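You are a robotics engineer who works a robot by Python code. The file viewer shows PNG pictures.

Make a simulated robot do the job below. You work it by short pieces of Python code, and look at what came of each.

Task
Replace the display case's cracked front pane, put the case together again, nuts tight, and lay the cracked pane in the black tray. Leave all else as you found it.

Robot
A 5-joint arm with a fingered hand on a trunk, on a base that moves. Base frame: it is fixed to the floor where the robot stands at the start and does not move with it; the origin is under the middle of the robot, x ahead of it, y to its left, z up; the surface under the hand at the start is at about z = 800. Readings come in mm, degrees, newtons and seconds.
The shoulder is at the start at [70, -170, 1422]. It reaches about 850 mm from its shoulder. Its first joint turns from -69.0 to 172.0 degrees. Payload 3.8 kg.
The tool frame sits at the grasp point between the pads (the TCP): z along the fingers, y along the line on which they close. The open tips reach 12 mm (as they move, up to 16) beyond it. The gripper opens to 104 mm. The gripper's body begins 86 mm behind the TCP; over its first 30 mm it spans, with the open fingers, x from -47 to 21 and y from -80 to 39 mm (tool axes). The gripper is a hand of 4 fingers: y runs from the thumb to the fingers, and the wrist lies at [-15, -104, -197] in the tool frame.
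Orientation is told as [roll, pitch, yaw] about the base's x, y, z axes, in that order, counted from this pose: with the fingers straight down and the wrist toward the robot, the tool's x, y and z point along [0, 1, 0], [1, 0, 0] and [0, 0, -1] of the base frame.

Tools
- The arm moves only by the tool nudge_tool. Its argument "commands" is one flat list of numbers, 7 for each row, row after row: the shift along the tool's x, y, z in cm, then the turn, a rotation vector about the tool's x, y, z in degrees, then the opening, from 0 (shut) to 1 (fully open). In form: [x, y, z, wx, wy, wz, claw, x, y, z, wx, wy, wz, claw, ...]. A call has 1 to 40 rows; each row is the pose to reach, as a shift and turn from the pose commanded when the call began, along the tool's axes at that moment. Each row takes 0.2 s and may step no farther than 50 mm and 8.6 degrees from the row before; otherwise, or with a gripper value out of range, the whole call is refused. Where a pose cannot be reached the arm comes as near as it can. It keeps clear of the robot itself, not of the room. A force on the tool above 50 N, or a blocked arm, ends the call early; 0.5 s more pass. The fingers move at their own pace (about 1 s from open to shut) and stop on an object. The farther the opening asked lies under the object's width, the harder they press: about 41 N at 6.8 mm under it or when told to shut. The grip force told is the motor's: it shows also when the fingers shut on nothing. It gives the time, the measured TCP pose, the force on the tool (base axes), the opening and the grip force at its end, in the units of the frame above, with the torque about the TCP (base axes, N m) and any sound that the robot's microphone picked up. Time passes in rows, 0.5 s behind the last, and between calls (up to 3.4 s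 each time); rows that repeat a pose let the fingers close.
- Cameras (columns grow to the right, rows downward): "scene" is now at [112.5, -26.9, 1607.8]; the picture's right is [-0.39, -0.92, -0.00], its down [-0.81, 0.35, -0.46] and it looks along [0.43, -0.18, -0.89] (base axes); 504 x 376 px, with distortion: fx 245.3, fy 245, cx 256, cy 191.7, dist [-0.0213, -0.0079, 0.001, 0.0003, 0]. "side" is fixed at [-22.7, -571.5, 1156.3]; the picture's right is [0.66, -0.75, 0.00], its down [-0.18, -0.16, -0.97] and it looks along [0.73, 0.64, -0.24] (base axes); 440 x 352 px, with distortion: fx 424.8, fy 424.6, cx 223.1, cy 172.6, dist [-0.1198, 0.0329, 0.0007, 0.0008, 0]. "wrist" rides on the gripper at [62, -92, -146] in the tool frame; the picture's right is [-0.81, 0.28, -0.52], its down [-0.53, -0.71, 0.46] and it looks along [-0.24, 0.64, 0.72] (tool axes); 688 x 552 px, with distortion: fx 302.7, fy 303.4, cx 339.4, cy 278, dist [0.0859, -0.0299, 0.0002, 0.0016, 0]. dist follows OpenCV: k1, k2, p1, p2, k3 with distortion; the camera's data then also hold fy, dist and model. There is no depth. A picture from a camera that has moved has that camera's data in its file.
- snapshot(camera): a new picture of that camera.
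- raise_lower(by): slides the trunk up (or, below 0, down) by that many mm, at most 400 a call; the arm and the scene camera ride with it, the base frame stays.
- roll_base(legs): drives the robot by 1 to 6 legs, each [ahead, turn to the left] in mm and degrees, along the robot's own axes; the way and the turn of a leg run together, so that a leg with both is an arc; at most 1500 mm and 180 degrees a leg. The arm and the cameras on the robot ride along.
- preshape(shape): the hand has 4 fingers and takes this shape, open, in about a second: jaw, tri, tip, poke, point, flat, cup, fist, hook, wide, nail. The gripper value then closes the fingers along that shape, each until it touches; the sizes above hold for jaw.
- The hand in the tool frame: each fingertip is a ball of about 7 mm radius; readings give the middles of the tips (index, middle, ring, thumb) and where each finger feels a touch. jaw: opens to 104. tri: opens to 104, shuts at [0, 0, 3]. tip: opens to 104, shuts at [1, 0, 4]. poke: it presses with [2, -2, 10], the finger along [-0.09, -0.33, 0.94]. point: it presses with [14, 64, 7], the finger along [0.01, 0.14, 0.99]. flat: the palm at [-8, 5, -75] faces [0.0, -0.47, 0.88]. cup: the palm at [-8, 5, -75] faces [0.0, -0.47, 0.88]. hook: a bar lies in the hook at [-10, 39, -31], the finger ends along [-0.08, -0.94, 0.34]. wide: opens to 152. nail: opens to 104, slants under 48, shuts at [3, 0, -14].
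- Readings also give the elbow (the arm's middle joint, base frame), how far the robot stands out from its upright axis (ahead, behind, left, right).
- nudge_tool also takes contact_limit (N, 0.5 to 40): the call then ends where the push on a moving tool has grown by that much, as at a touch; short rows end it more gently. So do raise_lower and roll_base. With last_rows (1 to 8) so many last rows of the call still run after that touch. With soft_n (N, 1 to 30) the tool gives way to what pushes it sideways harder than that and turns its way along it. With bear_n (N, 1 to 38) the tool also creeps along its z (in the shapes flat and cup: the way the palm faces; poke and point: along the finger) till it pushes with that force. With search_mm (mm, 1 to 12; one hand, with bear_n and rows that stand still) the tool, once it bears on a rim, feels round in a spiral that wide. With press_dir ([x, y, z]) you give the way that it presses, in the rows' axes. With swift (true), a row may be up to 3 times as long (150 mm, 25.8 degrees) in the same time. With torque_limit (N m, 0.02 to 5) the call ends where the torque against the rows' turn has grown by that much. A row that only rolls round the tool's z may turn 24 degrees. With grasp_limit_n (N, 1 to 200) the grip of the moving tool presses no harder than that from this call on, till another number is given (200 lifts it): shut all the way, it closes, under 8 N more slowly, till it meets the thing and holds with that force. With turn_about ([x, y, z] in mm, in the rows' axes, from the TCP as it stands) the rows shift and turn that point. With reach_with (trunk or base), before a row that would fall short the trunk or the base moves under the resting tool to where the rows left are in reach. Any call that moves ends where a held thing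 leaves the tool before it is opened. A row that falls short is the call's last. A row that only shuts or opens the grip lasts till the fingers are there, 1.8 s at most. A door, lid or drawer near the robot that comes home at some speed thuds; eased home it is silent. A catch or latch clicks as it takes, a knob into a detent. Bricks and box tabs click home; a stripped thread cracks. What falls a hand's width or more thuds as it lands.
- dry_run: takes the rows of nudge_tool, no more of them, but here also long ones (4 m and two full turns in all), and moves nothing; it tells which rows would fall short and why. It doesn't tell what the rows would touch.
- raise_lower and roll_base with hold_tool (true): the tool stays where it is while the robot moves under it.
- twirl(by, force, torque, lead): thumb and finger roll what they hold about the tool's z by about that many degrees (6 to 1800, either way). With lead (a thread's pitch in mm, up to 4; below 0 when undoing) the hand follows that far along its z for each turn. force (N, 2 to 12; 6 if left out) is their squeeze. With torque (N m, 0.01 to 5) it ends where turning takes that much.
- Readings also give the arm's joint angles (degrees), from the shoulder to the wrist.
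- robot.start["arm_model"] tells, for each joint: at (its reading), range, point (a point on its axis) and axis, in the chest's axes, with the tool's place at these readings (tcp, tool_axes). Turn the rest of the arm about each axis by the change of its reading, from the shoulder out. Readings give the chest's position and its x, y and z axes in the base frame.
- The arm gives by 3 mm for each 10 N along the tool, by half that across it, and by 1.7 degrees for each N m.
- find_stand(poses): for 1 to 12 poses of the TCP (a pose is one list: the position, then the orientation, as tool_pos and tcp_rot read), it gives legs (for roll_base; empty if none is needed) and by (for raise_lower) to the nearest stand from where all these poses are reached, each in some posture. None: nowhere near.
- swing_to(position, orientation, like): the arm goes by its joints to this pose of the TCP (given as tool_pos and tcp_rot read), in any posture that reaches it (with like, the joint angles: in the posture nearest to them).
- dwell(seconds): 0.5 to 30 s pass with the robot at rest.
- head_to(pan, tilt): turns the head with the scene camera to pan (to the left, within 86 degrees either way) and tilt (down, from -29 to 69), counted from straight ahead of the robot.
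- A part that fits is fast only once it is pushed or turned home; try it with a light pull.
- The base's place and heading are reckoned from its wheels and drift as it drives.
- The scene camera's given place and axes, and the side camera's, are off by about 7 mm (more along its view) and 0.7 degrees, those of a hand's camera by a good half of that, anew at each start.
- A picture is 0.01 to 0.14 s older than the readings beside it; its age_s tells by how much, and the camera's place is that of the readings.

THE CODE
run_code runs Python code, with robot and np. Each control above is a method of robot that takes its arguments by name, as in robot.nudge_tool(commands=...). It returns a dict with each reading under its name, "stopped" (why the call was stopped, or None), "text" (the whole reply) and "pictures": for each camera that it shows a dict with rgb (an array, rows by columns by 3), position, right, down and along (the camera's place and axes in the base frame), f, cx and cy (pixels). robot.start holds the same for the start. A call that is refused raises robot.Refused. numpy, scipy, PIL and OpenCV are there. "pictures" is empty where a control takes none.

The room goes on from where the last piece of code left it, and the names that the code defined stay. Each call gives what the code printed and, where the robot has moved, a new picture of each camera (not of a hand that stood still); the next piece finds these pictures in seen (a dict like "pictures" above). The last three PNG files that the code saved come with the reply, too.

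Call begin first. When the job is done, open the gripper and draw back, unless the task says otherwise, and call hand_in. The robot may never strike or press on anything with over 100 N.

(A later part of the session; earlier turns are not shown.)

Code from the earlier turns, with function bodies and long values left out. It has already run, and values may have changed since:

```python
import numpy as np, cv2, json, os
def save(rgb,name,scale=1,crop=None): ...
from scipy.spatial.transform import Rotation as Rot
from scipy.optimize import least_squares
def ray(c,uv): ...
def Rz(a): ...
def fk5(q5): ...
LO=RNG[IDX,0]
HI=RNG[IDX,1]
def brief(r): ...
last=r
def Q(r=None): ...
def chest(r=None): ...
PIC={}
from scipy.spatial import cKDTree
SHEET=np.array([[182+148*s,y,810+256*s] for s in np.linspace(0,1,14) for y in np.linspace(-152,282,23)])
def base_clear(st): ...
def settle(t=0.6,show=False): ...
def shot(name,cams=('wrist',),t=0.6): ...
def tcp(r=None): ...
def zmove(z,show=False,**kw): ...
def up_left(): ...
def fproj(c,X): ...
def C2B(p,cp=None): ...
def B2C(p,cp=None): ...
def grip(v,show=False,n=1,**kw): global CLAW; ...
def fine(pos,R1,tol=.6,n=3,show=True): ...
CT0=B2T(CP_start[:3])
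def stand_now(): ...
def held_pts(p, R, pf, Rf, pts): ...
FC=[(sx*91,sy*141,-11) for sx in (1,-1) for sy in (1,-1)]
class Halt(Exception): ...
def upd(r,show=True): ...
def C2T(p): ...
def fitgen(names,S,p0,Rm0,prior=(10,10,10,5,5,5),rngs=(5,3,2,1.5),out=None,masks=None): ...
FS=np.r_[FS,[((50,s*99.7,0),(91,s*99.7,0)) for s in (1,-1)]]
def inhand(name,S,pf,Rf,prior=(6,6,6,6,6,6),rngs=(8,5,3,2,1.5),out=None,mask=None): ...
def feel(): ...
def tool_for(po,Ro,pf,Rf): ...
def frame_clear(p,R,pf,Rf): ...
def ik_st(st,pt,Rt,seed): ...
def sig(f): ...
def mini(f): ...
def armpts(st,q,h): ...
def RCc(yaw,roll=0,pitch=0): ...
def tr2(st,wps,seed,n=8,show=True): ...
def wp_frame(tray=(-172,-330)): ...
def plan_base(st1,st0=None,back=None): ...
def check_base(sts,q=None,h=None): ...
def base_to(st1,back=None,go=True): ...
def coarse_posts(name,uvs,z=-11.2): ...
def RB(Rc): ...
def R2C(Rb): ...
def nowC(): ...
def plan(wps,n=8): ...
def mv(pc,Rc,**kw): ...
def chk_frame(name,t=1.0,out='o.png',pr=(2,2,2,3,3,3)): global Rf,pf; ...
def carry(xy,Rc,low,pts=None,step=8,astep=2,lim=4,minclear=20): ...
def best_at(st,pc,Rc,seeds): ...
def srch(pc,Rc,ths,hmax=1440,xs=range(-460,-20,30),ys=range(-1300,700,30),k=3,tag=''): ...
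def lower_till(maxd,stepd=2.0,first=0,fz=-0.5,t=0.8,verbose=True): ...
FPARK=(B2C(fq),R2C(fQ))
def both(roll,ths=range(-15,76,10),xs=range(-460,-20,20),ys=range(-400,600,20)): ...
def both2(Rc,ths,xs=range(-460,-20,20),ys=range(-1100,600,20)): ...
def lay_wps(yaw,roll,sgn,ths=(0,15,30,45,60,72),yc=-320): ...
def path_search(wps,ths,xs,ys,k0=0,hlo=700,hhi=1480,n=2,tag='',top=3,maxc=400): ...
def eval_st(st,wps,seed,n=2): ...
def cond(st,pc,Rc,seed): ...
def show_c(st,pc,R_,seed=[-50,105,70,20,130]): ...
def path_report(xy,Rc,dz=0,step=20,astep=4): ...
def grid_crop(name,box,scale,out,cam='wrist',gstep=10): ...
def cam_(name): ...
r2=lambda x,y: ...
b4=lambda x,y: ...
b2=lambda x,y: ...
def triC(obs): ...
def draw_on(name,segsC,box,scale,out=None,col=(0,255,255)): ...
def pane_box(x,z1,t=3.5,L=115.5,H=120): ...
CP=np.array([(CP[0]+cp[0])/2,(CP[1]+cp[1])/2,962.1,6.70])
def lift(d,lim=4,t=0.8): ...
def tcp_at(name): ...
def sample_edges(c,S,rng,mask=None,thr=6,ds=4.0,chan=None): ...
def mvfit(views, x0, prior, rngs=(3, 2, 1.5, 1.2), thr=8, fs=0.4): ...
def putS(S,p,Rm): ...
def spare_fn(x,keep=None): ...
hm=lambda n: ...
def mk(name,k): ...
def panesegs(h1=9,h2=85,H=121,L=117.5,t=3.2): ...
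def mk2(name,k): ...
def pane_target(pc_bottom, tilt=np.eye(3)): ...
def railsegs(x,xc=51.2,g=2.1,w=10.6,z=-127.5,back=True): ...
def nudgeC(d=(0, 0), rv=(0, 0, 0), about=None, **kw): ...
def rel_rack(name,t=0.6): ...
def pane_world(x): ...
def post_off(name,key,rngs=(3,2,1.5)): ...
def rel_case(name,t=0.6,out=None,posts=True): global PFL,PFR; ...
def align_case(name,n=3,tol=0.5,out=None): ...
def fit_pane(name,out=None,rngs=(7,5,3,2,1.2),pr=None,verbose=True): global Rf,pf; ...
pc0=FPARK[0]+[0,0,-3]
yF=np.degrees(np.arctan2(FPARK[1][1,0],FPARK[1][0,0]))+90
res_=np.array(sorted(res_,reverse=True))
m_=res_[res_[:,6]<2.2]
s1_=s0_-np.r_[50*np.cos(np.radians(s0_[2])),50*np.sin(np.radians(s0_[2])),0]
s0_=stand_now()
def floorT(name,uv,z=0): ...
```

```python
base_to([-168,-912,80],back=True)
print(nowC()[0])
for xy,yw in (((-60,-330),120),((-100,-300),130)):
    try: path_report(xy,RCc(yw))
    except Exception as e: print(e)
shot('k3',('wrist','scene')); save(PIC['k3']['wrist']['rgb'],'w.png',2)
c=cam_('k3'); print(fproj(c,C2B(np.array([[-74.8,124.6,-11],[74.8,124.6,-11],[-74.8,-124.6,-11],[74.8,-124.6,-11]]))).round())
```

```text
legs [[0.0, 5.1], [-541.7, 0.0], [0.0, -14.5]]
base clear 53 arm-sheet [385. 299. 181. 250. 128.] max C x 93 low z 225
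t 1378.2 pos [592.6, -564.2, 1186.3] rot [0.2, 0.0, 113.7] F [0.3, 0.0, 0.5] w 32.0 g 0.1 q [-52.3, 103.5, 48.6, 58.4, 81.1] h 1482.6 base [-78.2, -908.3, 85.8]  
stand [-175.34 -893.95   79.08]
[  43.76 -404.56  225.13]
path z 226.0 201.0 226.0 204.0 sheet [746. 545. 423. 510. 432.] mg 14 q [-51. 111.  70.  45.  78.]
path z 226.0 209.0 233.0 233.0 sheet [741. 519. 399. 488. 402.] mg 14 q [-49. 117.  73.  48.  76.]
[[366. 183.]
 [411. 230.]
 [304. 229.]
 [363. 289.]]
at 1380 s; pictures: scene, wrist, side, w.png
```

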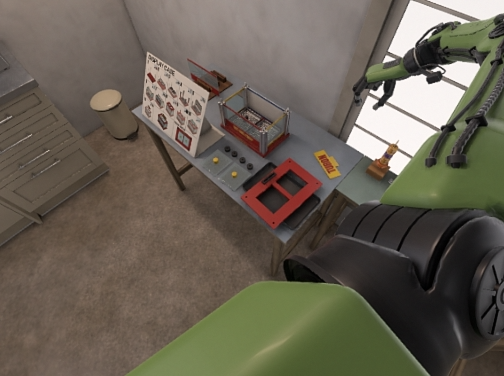

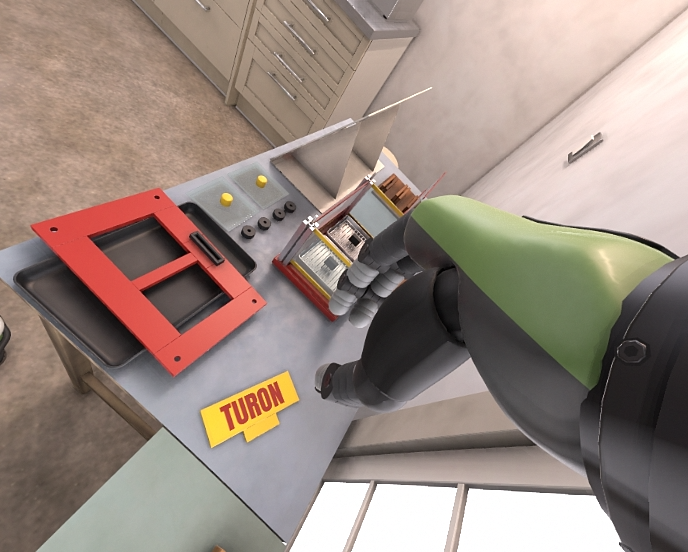

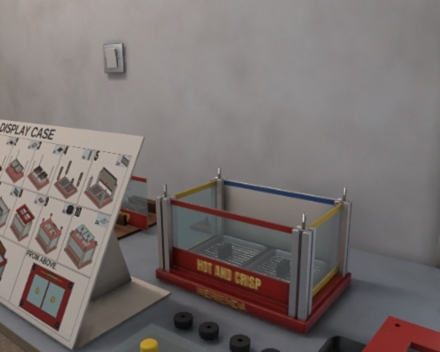

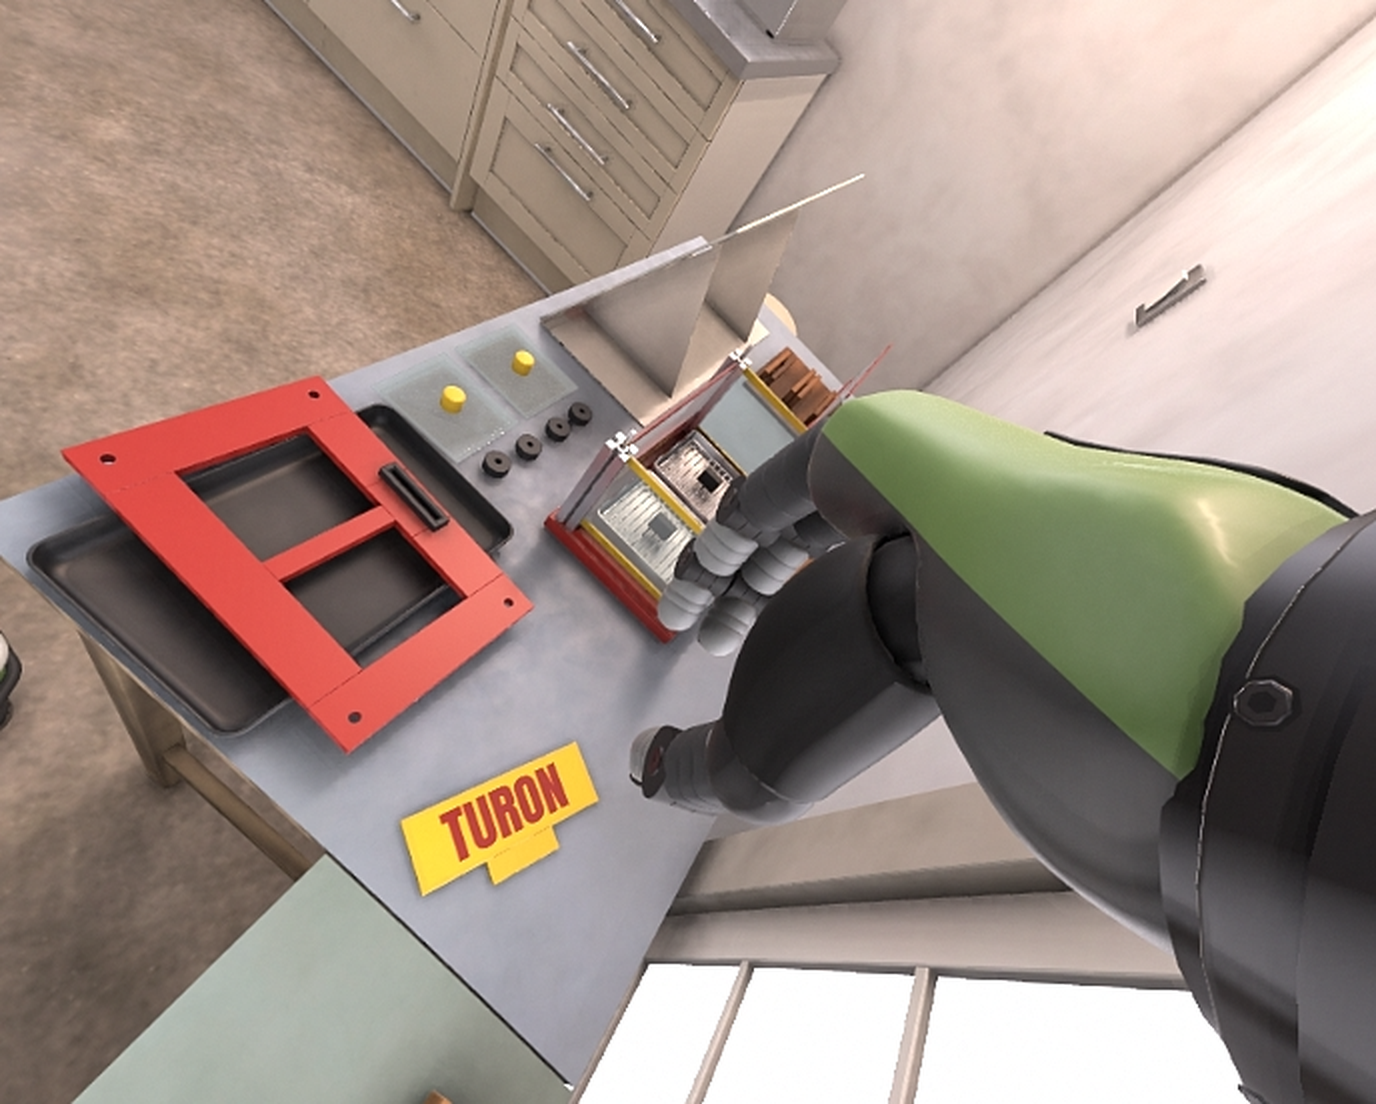

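```python
def coarse_any(name,XC,U):
    c=cam_(name); XC=np.array(XC,float); U=np.array(U,float)
    f=lambda x:(fproj(c,np.array([C2B(p,[x[0],x[1],CP[2],x[2]]) for p in XC]))-U).ravel()
    s=least_squares(f,[CP[0],CP[1],CP[3]]); print('coarse',s.x,'res',s.fun.round(1))
    return np.array([s.x[0],s.x[1],CP[2],s.x[2]])
XC=list(putS(np.array([(91.1,140.7,0),(91.1,-140.7,0),(-91.1,-140.7,0),(-91.1,140.7,0)]),FPARK[0],FPARK[1]))+[(-74.8,124.6,-11.2),(-74.8,-124.6,-11.2)]
CP=coarse_any('k3',XC,[(161,188),(267,303),(174,376),(31.5,224),(369.5,180),(310.5,222)]); print(stand_now())
print(show_c(stand_now(),pc0,RCc(yF),[-50,128,60,78,55]))
o=plan([((-80,-330,200),RCc(130)),((-150,-325,150),RCc(160)),((pc0[0],pc0[1],100),RCc(yF)),(pc0,RCc(yF))])
```

```text
coarse [ 498.3  -142.35    7.09] res [-1.4 -0.5 -0.6 -0.2 -0.4 -1.3  0.2  1.2  1.1 -0.4  1.6  1. ]
[-179.28 -914.79   78.68]
h1089 g2.6 mg12 ac344 bc100
   [  42. -430.  225.] h 1481 q [-52. 104.  48.  59.  81.] mg 14 el [-145. -639.  544.] wr [  87. -526.  422.]
   [ -80 -330  200] h 1436 q [-49. 116.  68.  54.  75.] mg 17 el [-160. -582.  549.] wr [  -1. -400.  397.]
   [-150 -325  150] h 1374 q [-52. 125.  72.  64.  57.] mg 14 el [-180. -538.  511.] wr [ -47. -347.  347.]
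   [-177. -322.  100.] h 1320 q [-54. 132.  73.  71.  46.] mg 12 el [-197. -506.  466.] wr [ -72. -313.  297.]
   [-177. -322. -131.] h 1089 q [-54. 132.  73.  71.  46.] mg 12 el [-197. -506.  235.] wr [ -72. -313.   66.]
at 1380 s; pictures: none, as the robot has not moved
```

```python
CLAW=0.42
upd(robot.raise_lower(by=-30),False); settle(0.5)
mv((-80,-330),RCc(130)); mv((-150,-325),RCc(160)); mv(pc0[:2],RCc(yF))
zmove(C2B([0,0,50])[2],contact_limit=5); settle(); shot('k4',('wrist','scene'))
zmove(C2B([0,0,-70])[2],contact_limit=4); settle(); shot('k5',('wrist','scene')); print(nowC()[0])
fq,fQ=fitgen(['k4'],FS,C2B(FPARK[0]),RB(FPARK[1]),prior=(4,4,1,.5,.5,2))
fq,fQ=fitgen(['k5'],FS,fq,fQ,prior=(3,3,1,.5,.5,2),out='o.png'); print(B2C(fq),R2C(fQ))
```

```text
at [ -81.6 -330.5  213.1] q [-50. 116.  69.  53.  75.] h 1455 F [0.7, -0.5, 0.4]
at [-149.  -324.6  230.2] q [-51. 125.  72.  65.  57.] h 1451 F [-0.2, 0.0, 0.4]
at [-176.6 -323.   229.6] q [-55. 132.  72.  71.  46.] h 1451 F [0.3, 0.2, -0.6]
[-175.73 -323.15  -69.74]
k4 [-1.19 -0.87  1.08 -0.49 -0.17  0.17] med 0.21 375
k5 [ 0.57 -0.8  -1.23 -0.51 -0.22 -0.02] med 0.23 292
[-177.73 -323.53 -128.11] [[ 0.06 -1.   -0.  ]
 [ 1.    0.06  0.01]
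 [-0.01 -0.    1.  ]]
at 1411 s; pictures: scene, wrist, side, o.png
```

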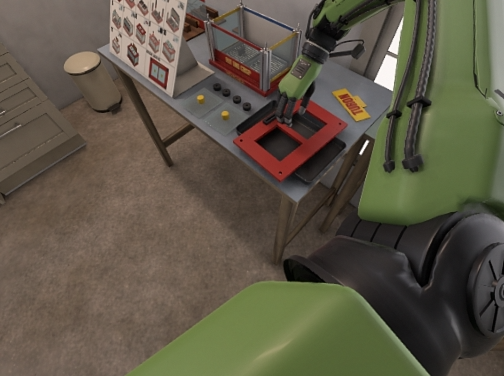

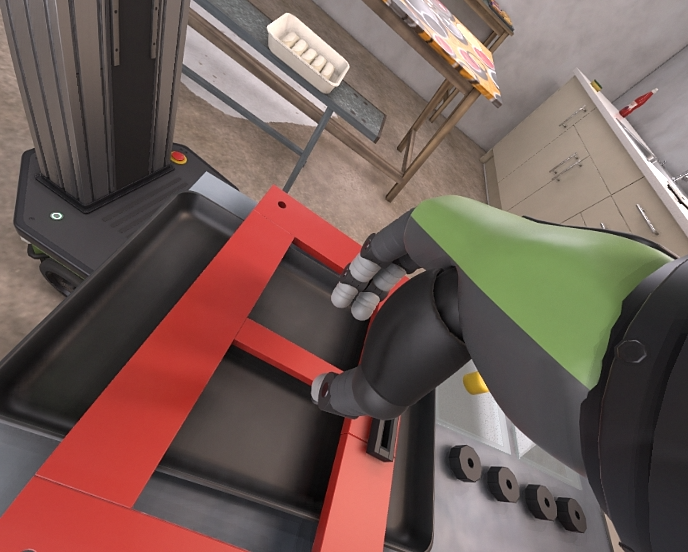

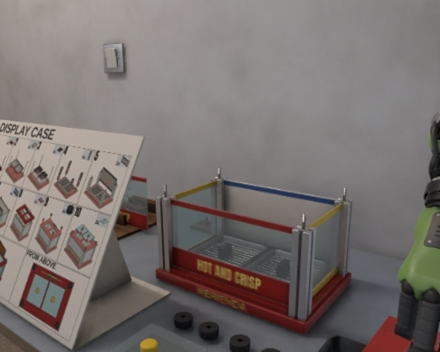

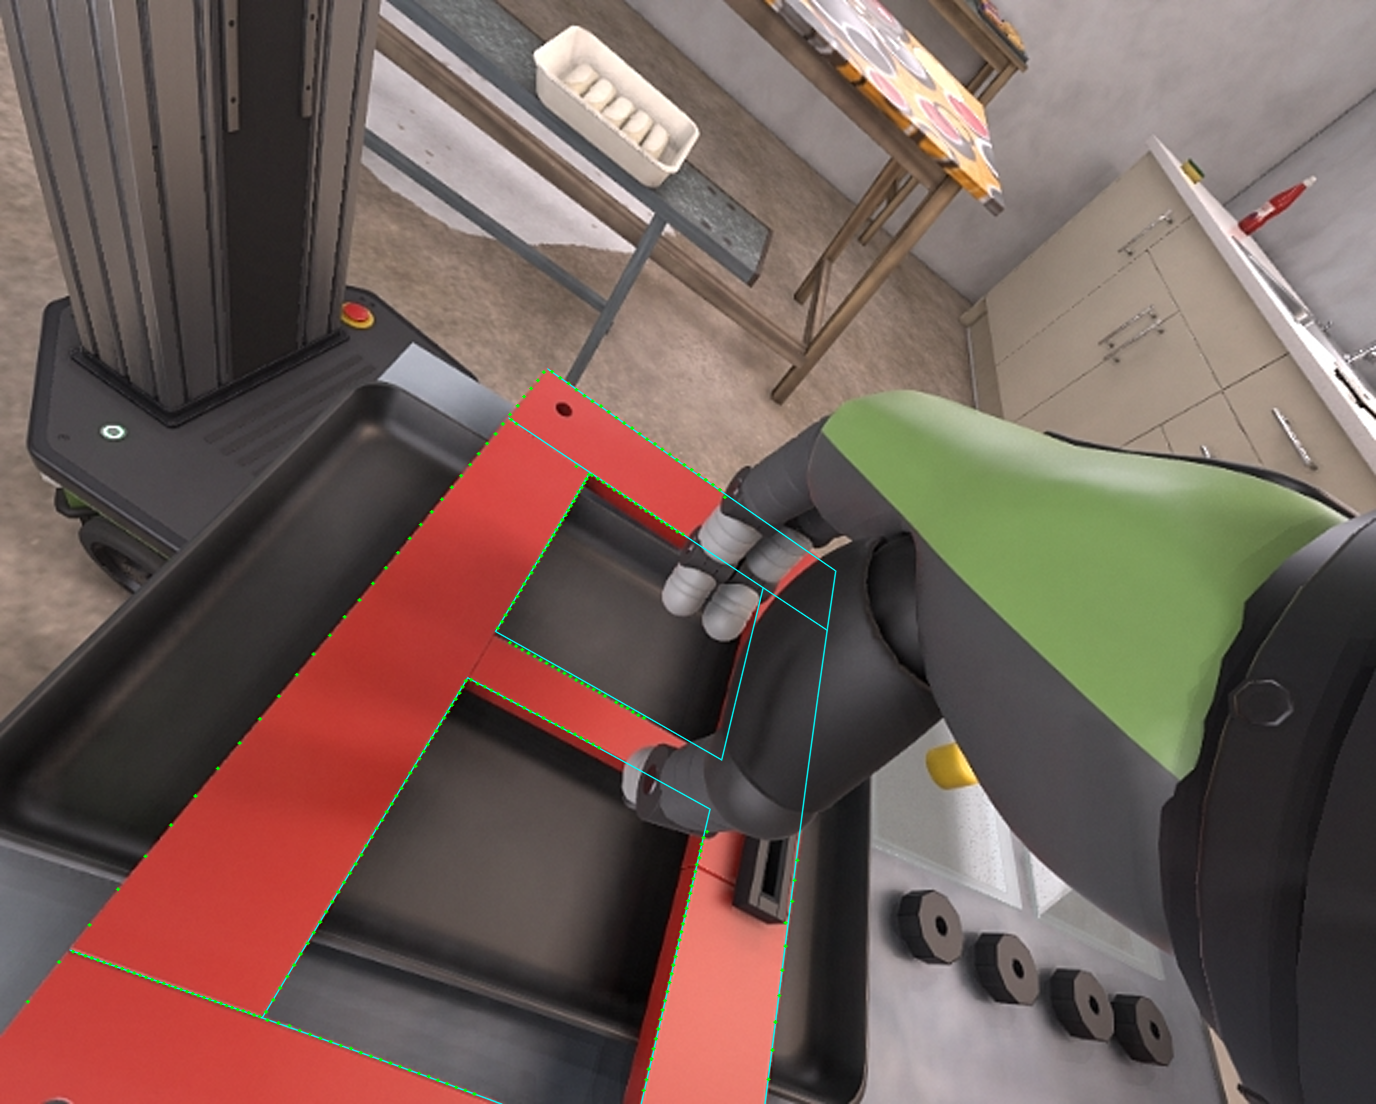

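```python
yw=np.degrees(np.arctan2(fQ[1,0],fQ[0,0])); fQ=Rz(yw); fq[2]=C2B([0,0,-128.05])[2]
DF=np.diag([-1,1,-1]); Rg=fQ@DF; pg=fq+fQ@[0.6,0,-2.8]
fine(pg+[0,0,35],Rg)
shot('k6'); fq2,fQ2=fitgen(['k6'],FS,fq,fQ,prior=(2,2,.5,.5,.5,1),rngs=(3,2,1.5)); print('TCP in frame',fQ2.T@(tcp_at('k6')[0]-fq2))
zmove(pg[2],contact_limit=2); settle(); 
shot('k7'); fq2,fQ2=fitgen(['k7'],FS,fq,fQ,prior=(2,2,.5,.5,.5,1),rngs=(3,2,1.5),out='o.png'); print('TCP in frame',fQ2.T@(tcp_at('k7')[0]-fq2),last['mean force'])
```

```text
C [-177.15 -324.18  -96.52] err [ 0.69 -1.18 -0.67] rot err [ 0.    0.   -0.26]
k6 [ 2.08  1.5   0.46 -0.28 -0.1  -0.02] med 0.21 292
TCP in frame [ 0.21 -1.42 30.8 ]
k7 [ 0.33  1.53  0.48 -0.51 -0.2  -0.01] med 0.22 273
TCP in frame [ 1.   -0.57 -3.01] [-0.05, -0.1, 0.03]
at 1420 s; pictures: scene, wrist, side, o.png
```

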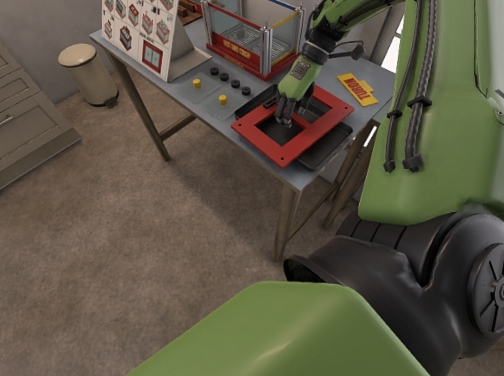

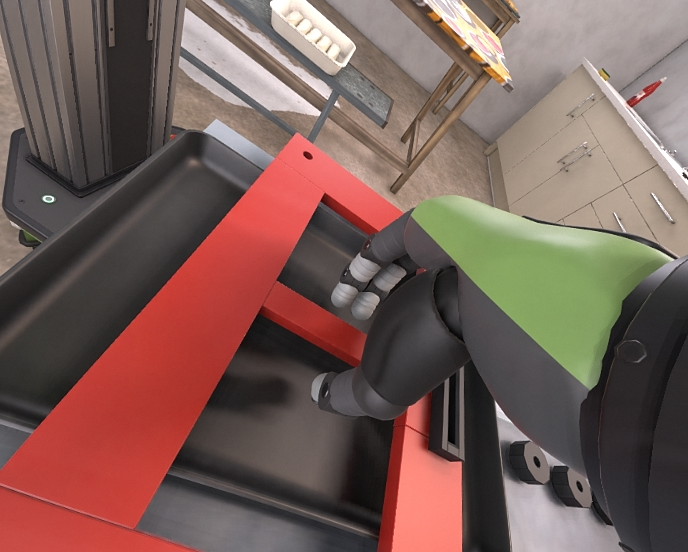

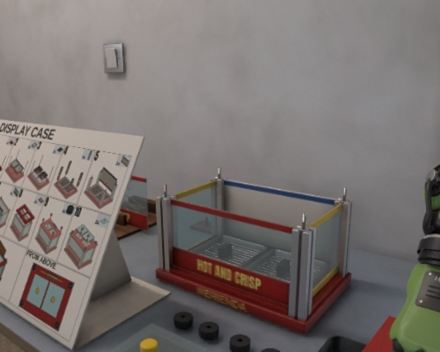

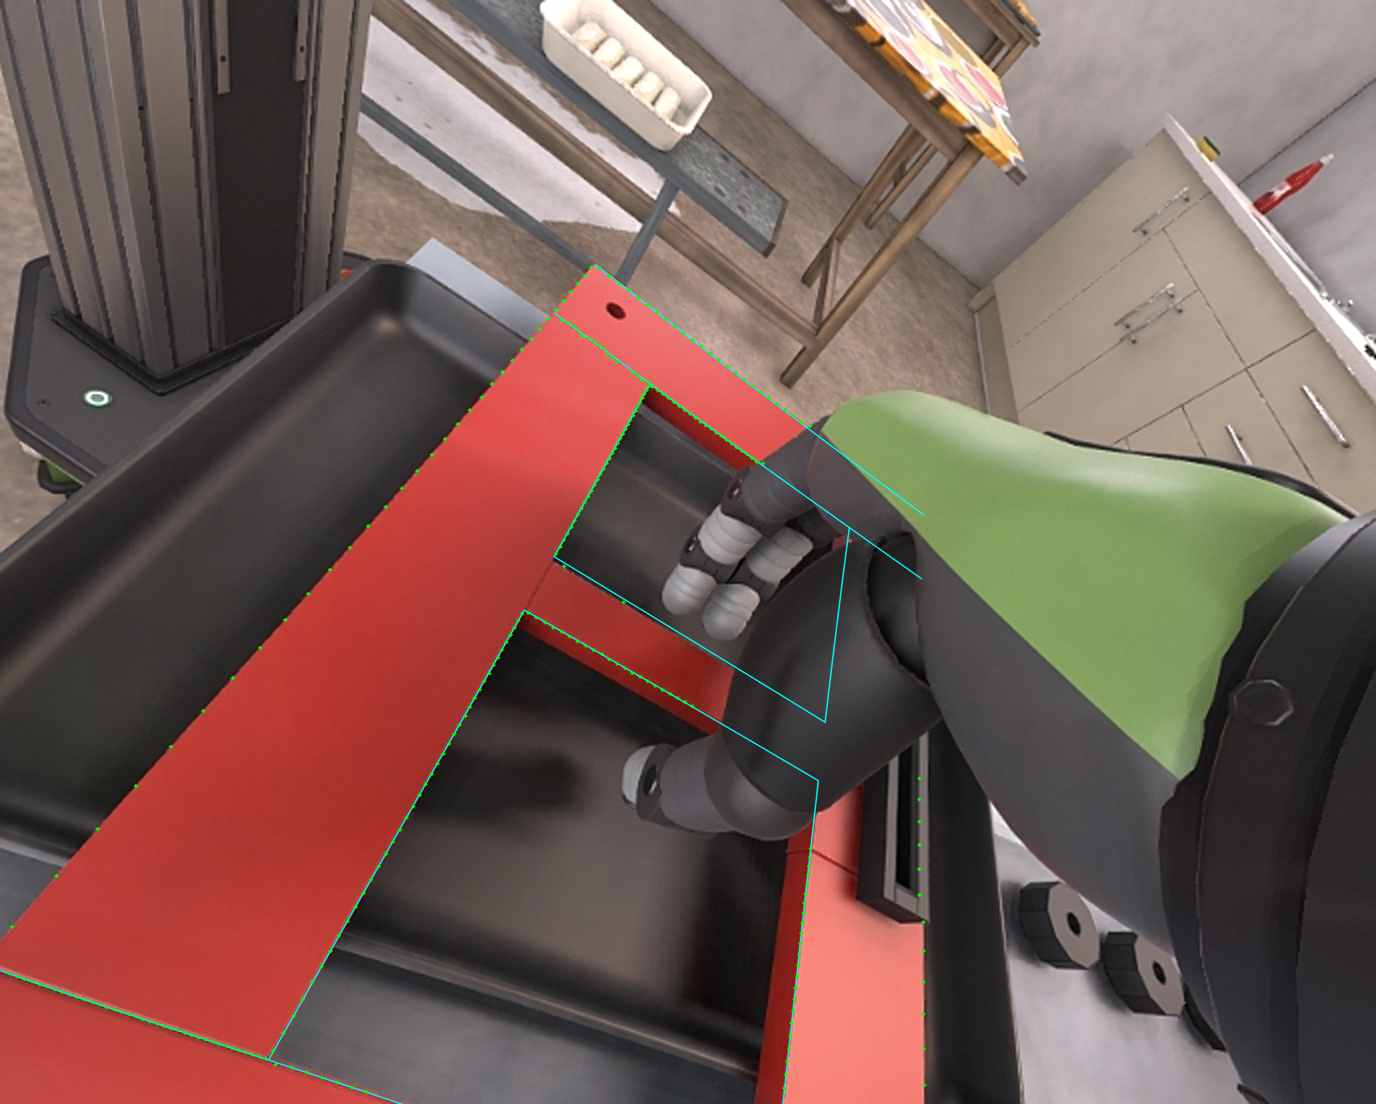

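```python
pf=fQ2.T@(tcp_at('k7')[0]-fq2); Rf=fQ2.T@tcp_at('k7')[1]
grip(0.0,grasp_limit_n=15); settle(1.0); feel()
def chk_frame(name,t=1.0,out='o.png',pr=(1,1,1,3,3,3)):
    global pf,Rf
    shot(name,('wrist',),t=t); feel()
    pf,Rf,po,Ro=inhand(name,FS,pf,Rf,prior=pr,rngs=(5,3,2,1.5),out=out)
    print('  tool rel nominal',Rot.from_matrix(DF@Rf).as_rotvec(degrees=True),'corners z',B2C(held_pts(*tcp(),pf,Rf,FC))[:,2].round(1), 'clear',round(frame_clear(*tcp(),pf,Rf),1))
lift(8,lim=6); chk_frame('k8',1.5); chk_frame('k9',2.0)
```

```text
F [0.26, 0.33, -0.17] M [0.02, 0.0, -0.02] w 12.5 g 15.0 touch [[7.6, 9.5, 3.2], [-8.9, 8.8, 3.9], None, [-0.1, -8.3, 3.0]]
  z [-177.6 -323.6 -122.7] F [0.19, 0.03, -2.37] M [0.01, -0.01, 0.03] 
F [-0.02, 0.17, -2.2] M [-0.04, -0.03, 0.0] w 12.6 g 14.9 touch [[8.9, 8.4, 2.5], [-8.0, 8.7, 4.2], None, [0.8, -9.3, 3.6]]
k8 med 0.15 257 TCP in obj [ 1.58  0.06 -3.25] turn in tool axes [-0.78  0.32  3.05]
  tool rel nominal [ 0.73 -0.77 -2.66] corners z [-130.  -133.5 -127.5 -131. ] clear 106.2
F [-0.09, -0.11, -2.14] M [-0.04, 0.0, -0.01] w 12.4 g 15.2 touch [[8.5, 8.6, 2.8], [-8.0, 9.5, 4.2], None, [0.6, -9.9, 3.3]]
k9 med 0.17 261 TCP in obj [ 1.61 -0.48 -3.09] turn in tool axes [ 0.09  0.03 -0.66]
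  tool rel nominal [ 0.63 -0.8  -2.01] corners z [-130.4 -133.4 -127.8 -130.9] clear 105.5
at 1429 s; pictures: scene, wrist, side, o.png
```

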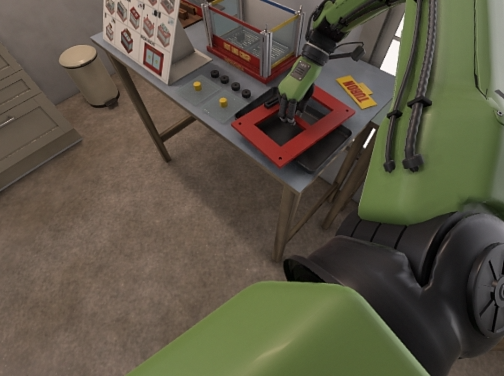

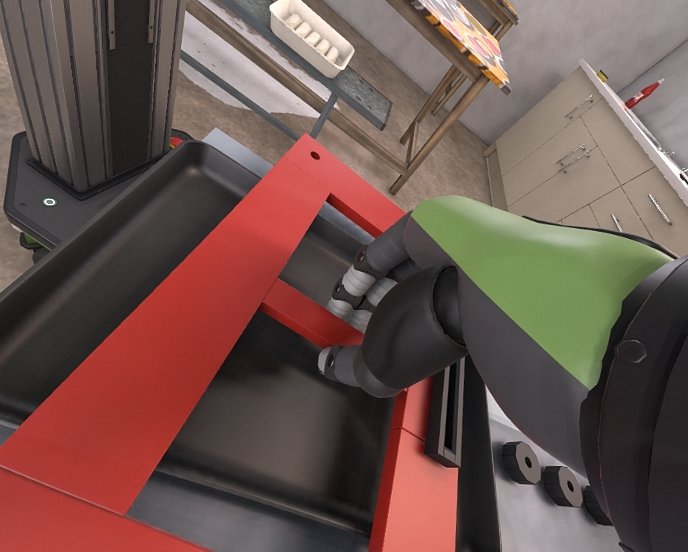

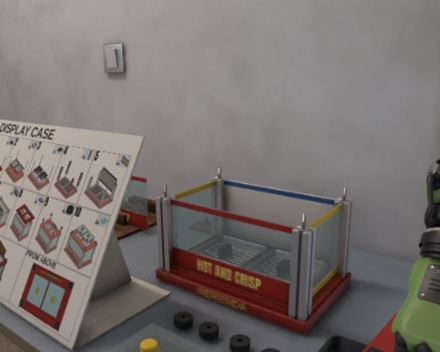

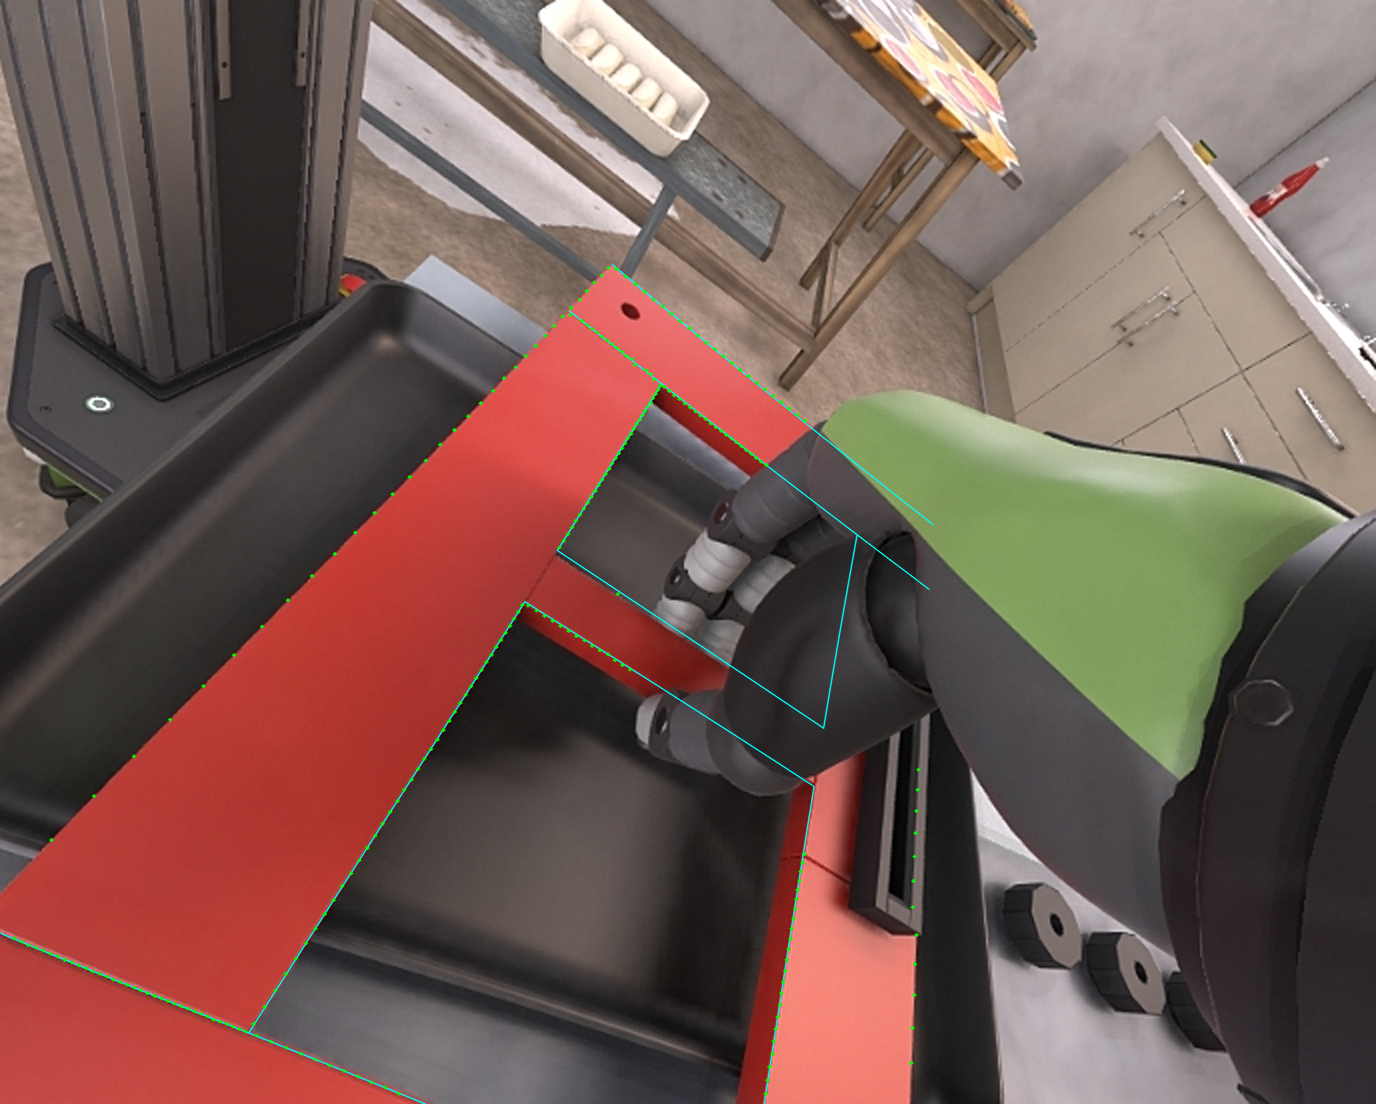

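```python
lift(25,lim=6)
carry((-177,-335),RCc(145),-112,step=8,astep=2.5)
carry((-160,-360),RCc(110),-112,step=8,astep=2.5); chk_frame('k10',0.6)
FO=np.array([(x,y,-11) for x in np.linspace(-91,91,7) for y in np.linspace(-141,141,9)])
def held_sweep(sts,q,h,pts):
    out=[]
    for s in sts:
        p,R,_=fk5(q); Rb=Rz(s[2]); P_=held_pts(Rb@p+[s[0],s[1],h],Rb@R,pf,Rf,pts)
        out.append((cKDTree(SHEET).query(P_)[0].min(),(P_-CT0)[:,0].max(),*(P_.mean(0)-CT0)))
    out=np.array(out); print('held: sheet',out[:,0].min().round(),'max x',out[:,1].max().round(),'centre from',out[0,2:].round(),'to',out[-1,2:].round(), 'x range',out[:,2].min().round(),out[:,2].max().round(),'y',out[:,3].min().round(),out[:,3].max().round())
st=stand_now()
for SF in ([-170,-520,68.],[-170,-560,72.],[-160,-450,62.]):
    print(SF,show_c(SF,(0,0,10),RCc(90),[-48,120,80,35,90]))
    legs,sts=plan_base(SF)
    for pcx,yw in (((-40,-440),100),((-20,-470),95)):
        q,h=ik_st(st,C2T((*pcx,55)),RCc(yw),Q()); print('  ',pcx,q.round(),round(h)); check_base(sts,q,h); held_sweep(sts,q,h,FO)
```

```text
z [-177.3 -323.3  -97.6] F [-0.32, 0.04, -2.07] M [0.0, 0.0, 0.0] 
at [-175.6 -336.1 -107.1] q [-51. 119.  86.  44.  64.] h 1175 F [-0.38, -0.21, -2.29] w 12.4
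at [-158.8 -360.8  -99.4] q [-52. 106.  95.  14.  81.] h 1249 F [-0.09, 0.16, -2.66] w 12.4
F [-0.11, -0.02, -2.07] M [0.02, 0.01, 0.02] w 12.4 g 15.1 touch [[9.1, 9.1, 3.0], [-7.2, 8.9, 4.0], None, [1.0, -9.3, 2.6]]
k10 med 0.21 260 TCP in obj [ 1.76 -0.33 -2.87] turn in tool axes [-0.03 -0.34 -0.19]
  tool rel nominal [ 0.67 -0.46 -1.81] corners z [-107.1 -110.3 -104.6 -107.9] clear 69.8
[-170, -520, 68.0] h1247 g1.6 mg18 ac144 bc52
   (-40, -440) [-54.  95.  74.  29.  78.] 1430
base clear 40 arm-sheet [387. 172.  54. 128.  79.] max C x 17 low z 55
held: sheet 4.0 max x 99.0 centre from [ -42. -440.   47.] to [   2. -166.   47.] x range -95.0 2.0 y -440.0 58.0
   (-20, -470) [-54.  91.  70.  29.  78.] 1443
base clear 40 arm-sheet [398. 197.  85. 154. 111.] max C x 22 low z 55
held: sheet 9.0 max x 124.0 centre from [ -22. -470.   47.] to [  16. -199.   47.] x range -70.0 16.0 y -470.0 32.0
[-170, -560, 72.0] h1244 g1.7 mg18 ac144 bc41
   (-40, -440) [-54.  95.  74.  29.  78.] 1430
base clear 39 arm-sheet [413. 195.  74. 153. 105.] max C x 14 low z 55
held: sheet 5.0 max x 86.0 centre from [ -42. -440.   47.] to [  -9. -161.   47.] x range -94.0 -9.0 y -440.0 17.0
   (-20, -470) [-54.  91.  70.  29.  78.] 1443
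base clear 39 arm-sheet [425. 223. 108. 181. 138.] max C x 21 low z 55
held: sheet 9.0 max x 107.0 centre from [ -22. -470.   47.] to [   8. -193.   47.] x range -69.0 8.0 y -470.0 -9.0
[-160, -450, 62.0] h1270 g1.4 mg19 ac144 bc71
   (-40, -440) [-54.  95.  74.  29.  78.] 1430
base clear 35 arm-sheet [353. 159.  64. 104.  82.] max C x 28 low z 55
held: sheet 4.0 max x 132.0 centre from [ -42. -440.   47.] to [  21. -166.   47.] x range -88.0 21.0 y -440.0 118.0
   (-20, -470) [-54.  91.  70.  29.  78.] 1443
base clear 35 arm-sheet [363. 179.  86. 124. 104.] max C x 34 low z 55
held: sheet 18.0 max x 153.0 centre from [ -22. -470.   47.] to [  32. -200.   47.] x range -64.0 32.0 y -470.0 91.0
at 1450 s; pictures: scene, wrist, side, o.png
```

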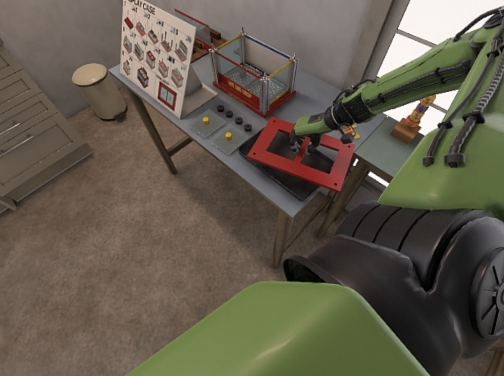

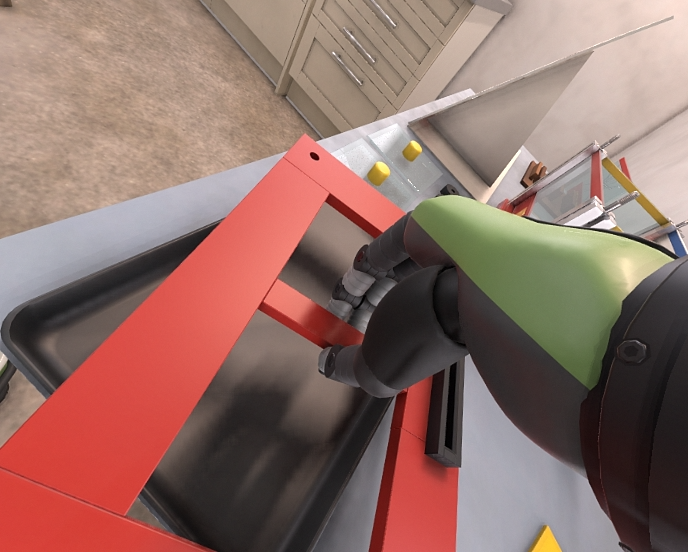

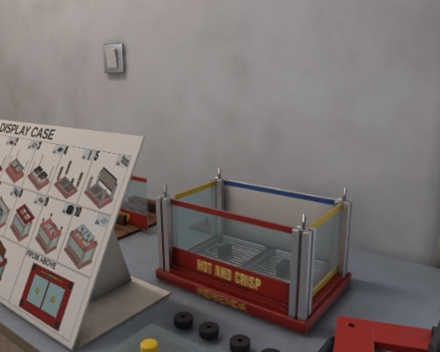

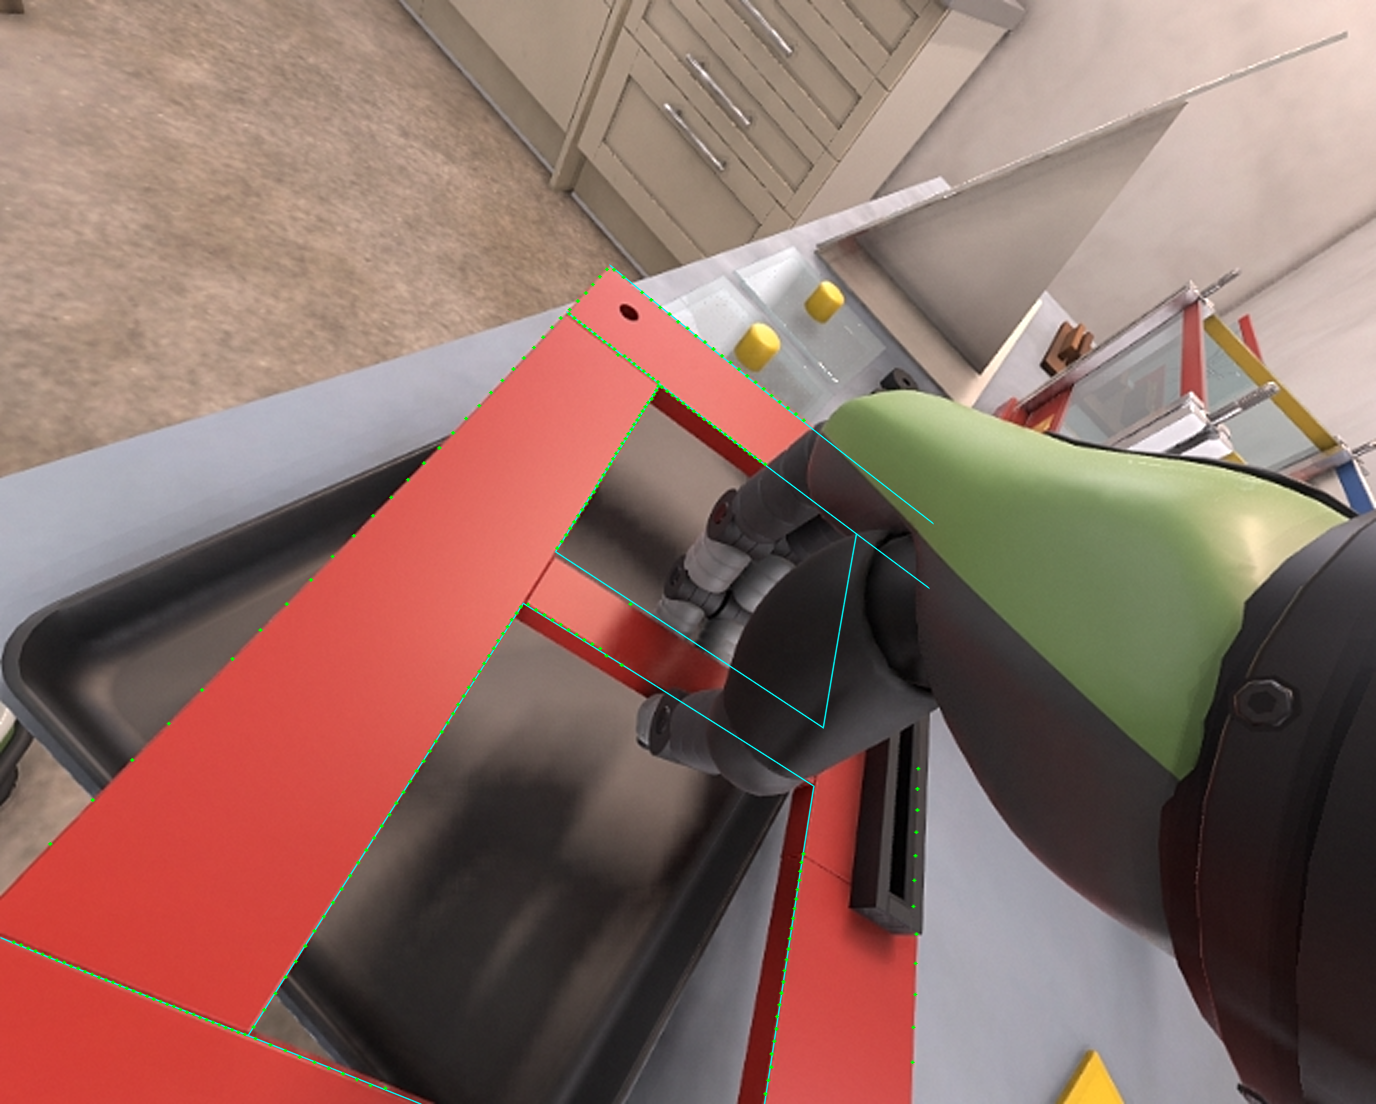

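```python
lift(150,lim=6)
carry((-103,-290),RCc(107),40,step=8,astep=2)
zmove(C2B([0,0,172])[2],contact_limit=6); settle(); chk_frame('k11',0.5,out=None)
SF=[-168,-450,62.]
legs,sts=plan_base(SF); held_sweep(sts,Q(),chest()[0][2],FO); base_to(SF,go=False)
```

```text
z [-159.9 -361.9   49.8] F [0.11, -0.01, -2.13] M [-0.01, 0.0, 0.0] 
at [-103.  -288.6  144.4] q [-48. 118.  81.  27.  95.] h 1400 F [0.27, 0.05, -2.24] w 10.6
F [0.25, -0.06, -2.21] M [-0.02, 0.02, -0.01] w 12.4 g 14.5 touch [[8.4, 8.6, 3.2], [-6.9, 8.2, 3.5], None, [1.3, -8.8, 2.9]]
k11 med 0.24 260 TCP in obj [ 1.93 -0.17 -2.69] turn in tool axes [1.28 0.34 0.33]
  tool rel nominal [-0.61 -0.78 -2.15] corners z [160.  163.  162.1 165.2] clear 148.5
held: sheet 57.0 max x 92.0 centre from [-104. -290.  163.] to [ -3.  -3. 163.] x range -182.0 -3.0 y -290.0 266.0
legs [[0.0, 10.0], [464.1, 0.0], [0.0, -26.7]]
base clear 40 arm-sheet [395. 221. 110. 189.  50.] max C x 15 low z 172
at 1472 s; pictures: scene, wrist, side
```

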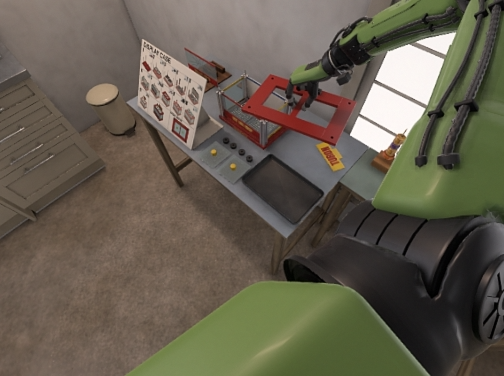

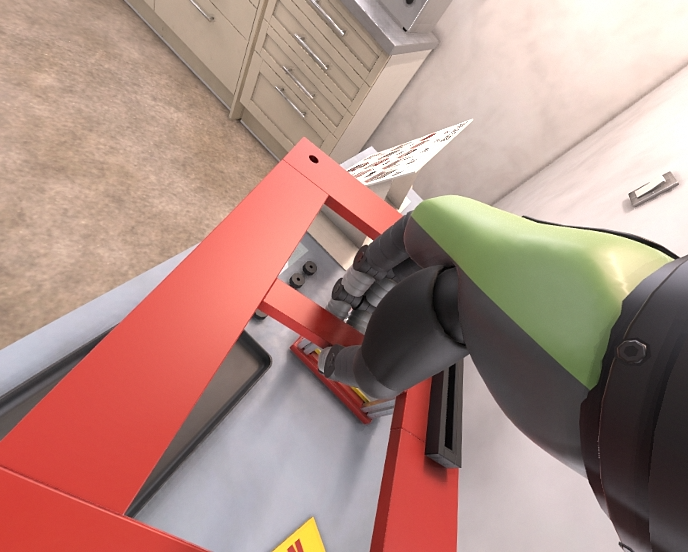

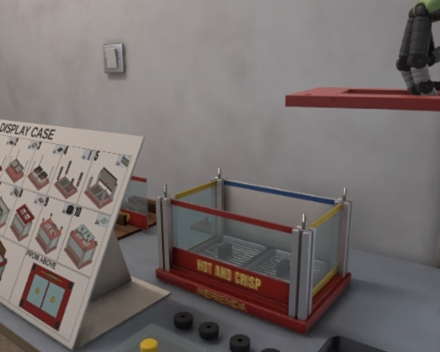

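```python
def legs_slow(legs,lim=8):
    for a,b in legs:
        if abs(a)<0.5 and abs(b)<0.1: continue
        r=upd(robot.roll_base(legs=[[float(a),float(b)]],contact_limit=lim),False)
        if r['stopped']: brief(r); raise Halt(r['stopped'])
        settle(0.6); print('stand',stand_now().round(1),'tcp',nowC()[0].round(),'F',last['mean force'],'w',last['width'])
legs_slow([legs[0]])
legs,sts=plan_base(SF); print(np.round(legs,1)); legs_slow(legs[:2] if abs(legs[0][1])>1 else legs[1:2])
legs_slow([[0,SF[2]-stand_now()[2]]])
chk_frame('k12',0.8); save(PIC['k12']['wrist']['rgb'],'w.png',2)
c=cam_('k12'); print(fproj(c,C2B(np.array([[-74.8,124.6,-11],[74.8,124.6,-11],[-74.8,-124.6,-11],[74.8,-124.6,-11]]))).round())
```

```text
stand [-178.4 -913.8   88.8] tcp [-182. -196.  171.] F [0.16, -0.11, -2.42] w 11.0
[[  0.   -0.1]
 [463.9   0. ]
 [  0.  -26.7]]
stand [-169.  -450.8   88.9] tcp [-173.  269.  170.] F [-0.18, 0.25, -2.34] w 12.2
stand [-168.7 -451.1   61.7] tcp [ -1.  -7. 170.] F [-0.04, -0.21, -2.37] w 12.7
F [0.09, -0.21, -1.97] M [-0.01, 0.02, -0.01] w 12.0 g 15.1 touch [[9.2, 9.5, 2.5], [-9.0, 7.6, 4.0], None, [1.3, -9.1, 3.1]]
k12 med 0.2 247 TCP in obj [ 1.33  0.19 -2.23] turn in tool axes [-1.61 -0.7   0.42]
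  tool rel nominal [ 1.01 -0.11 -2.56] corners z [164.1 159.1 164.2 159.2] clear 147.6
[[247. 267.]
 [345. 326.]
 [ 69. 521.]
 [263. 587.]]
at 1490 s; pictures: scene, wrist, side, o.png, w.png
```

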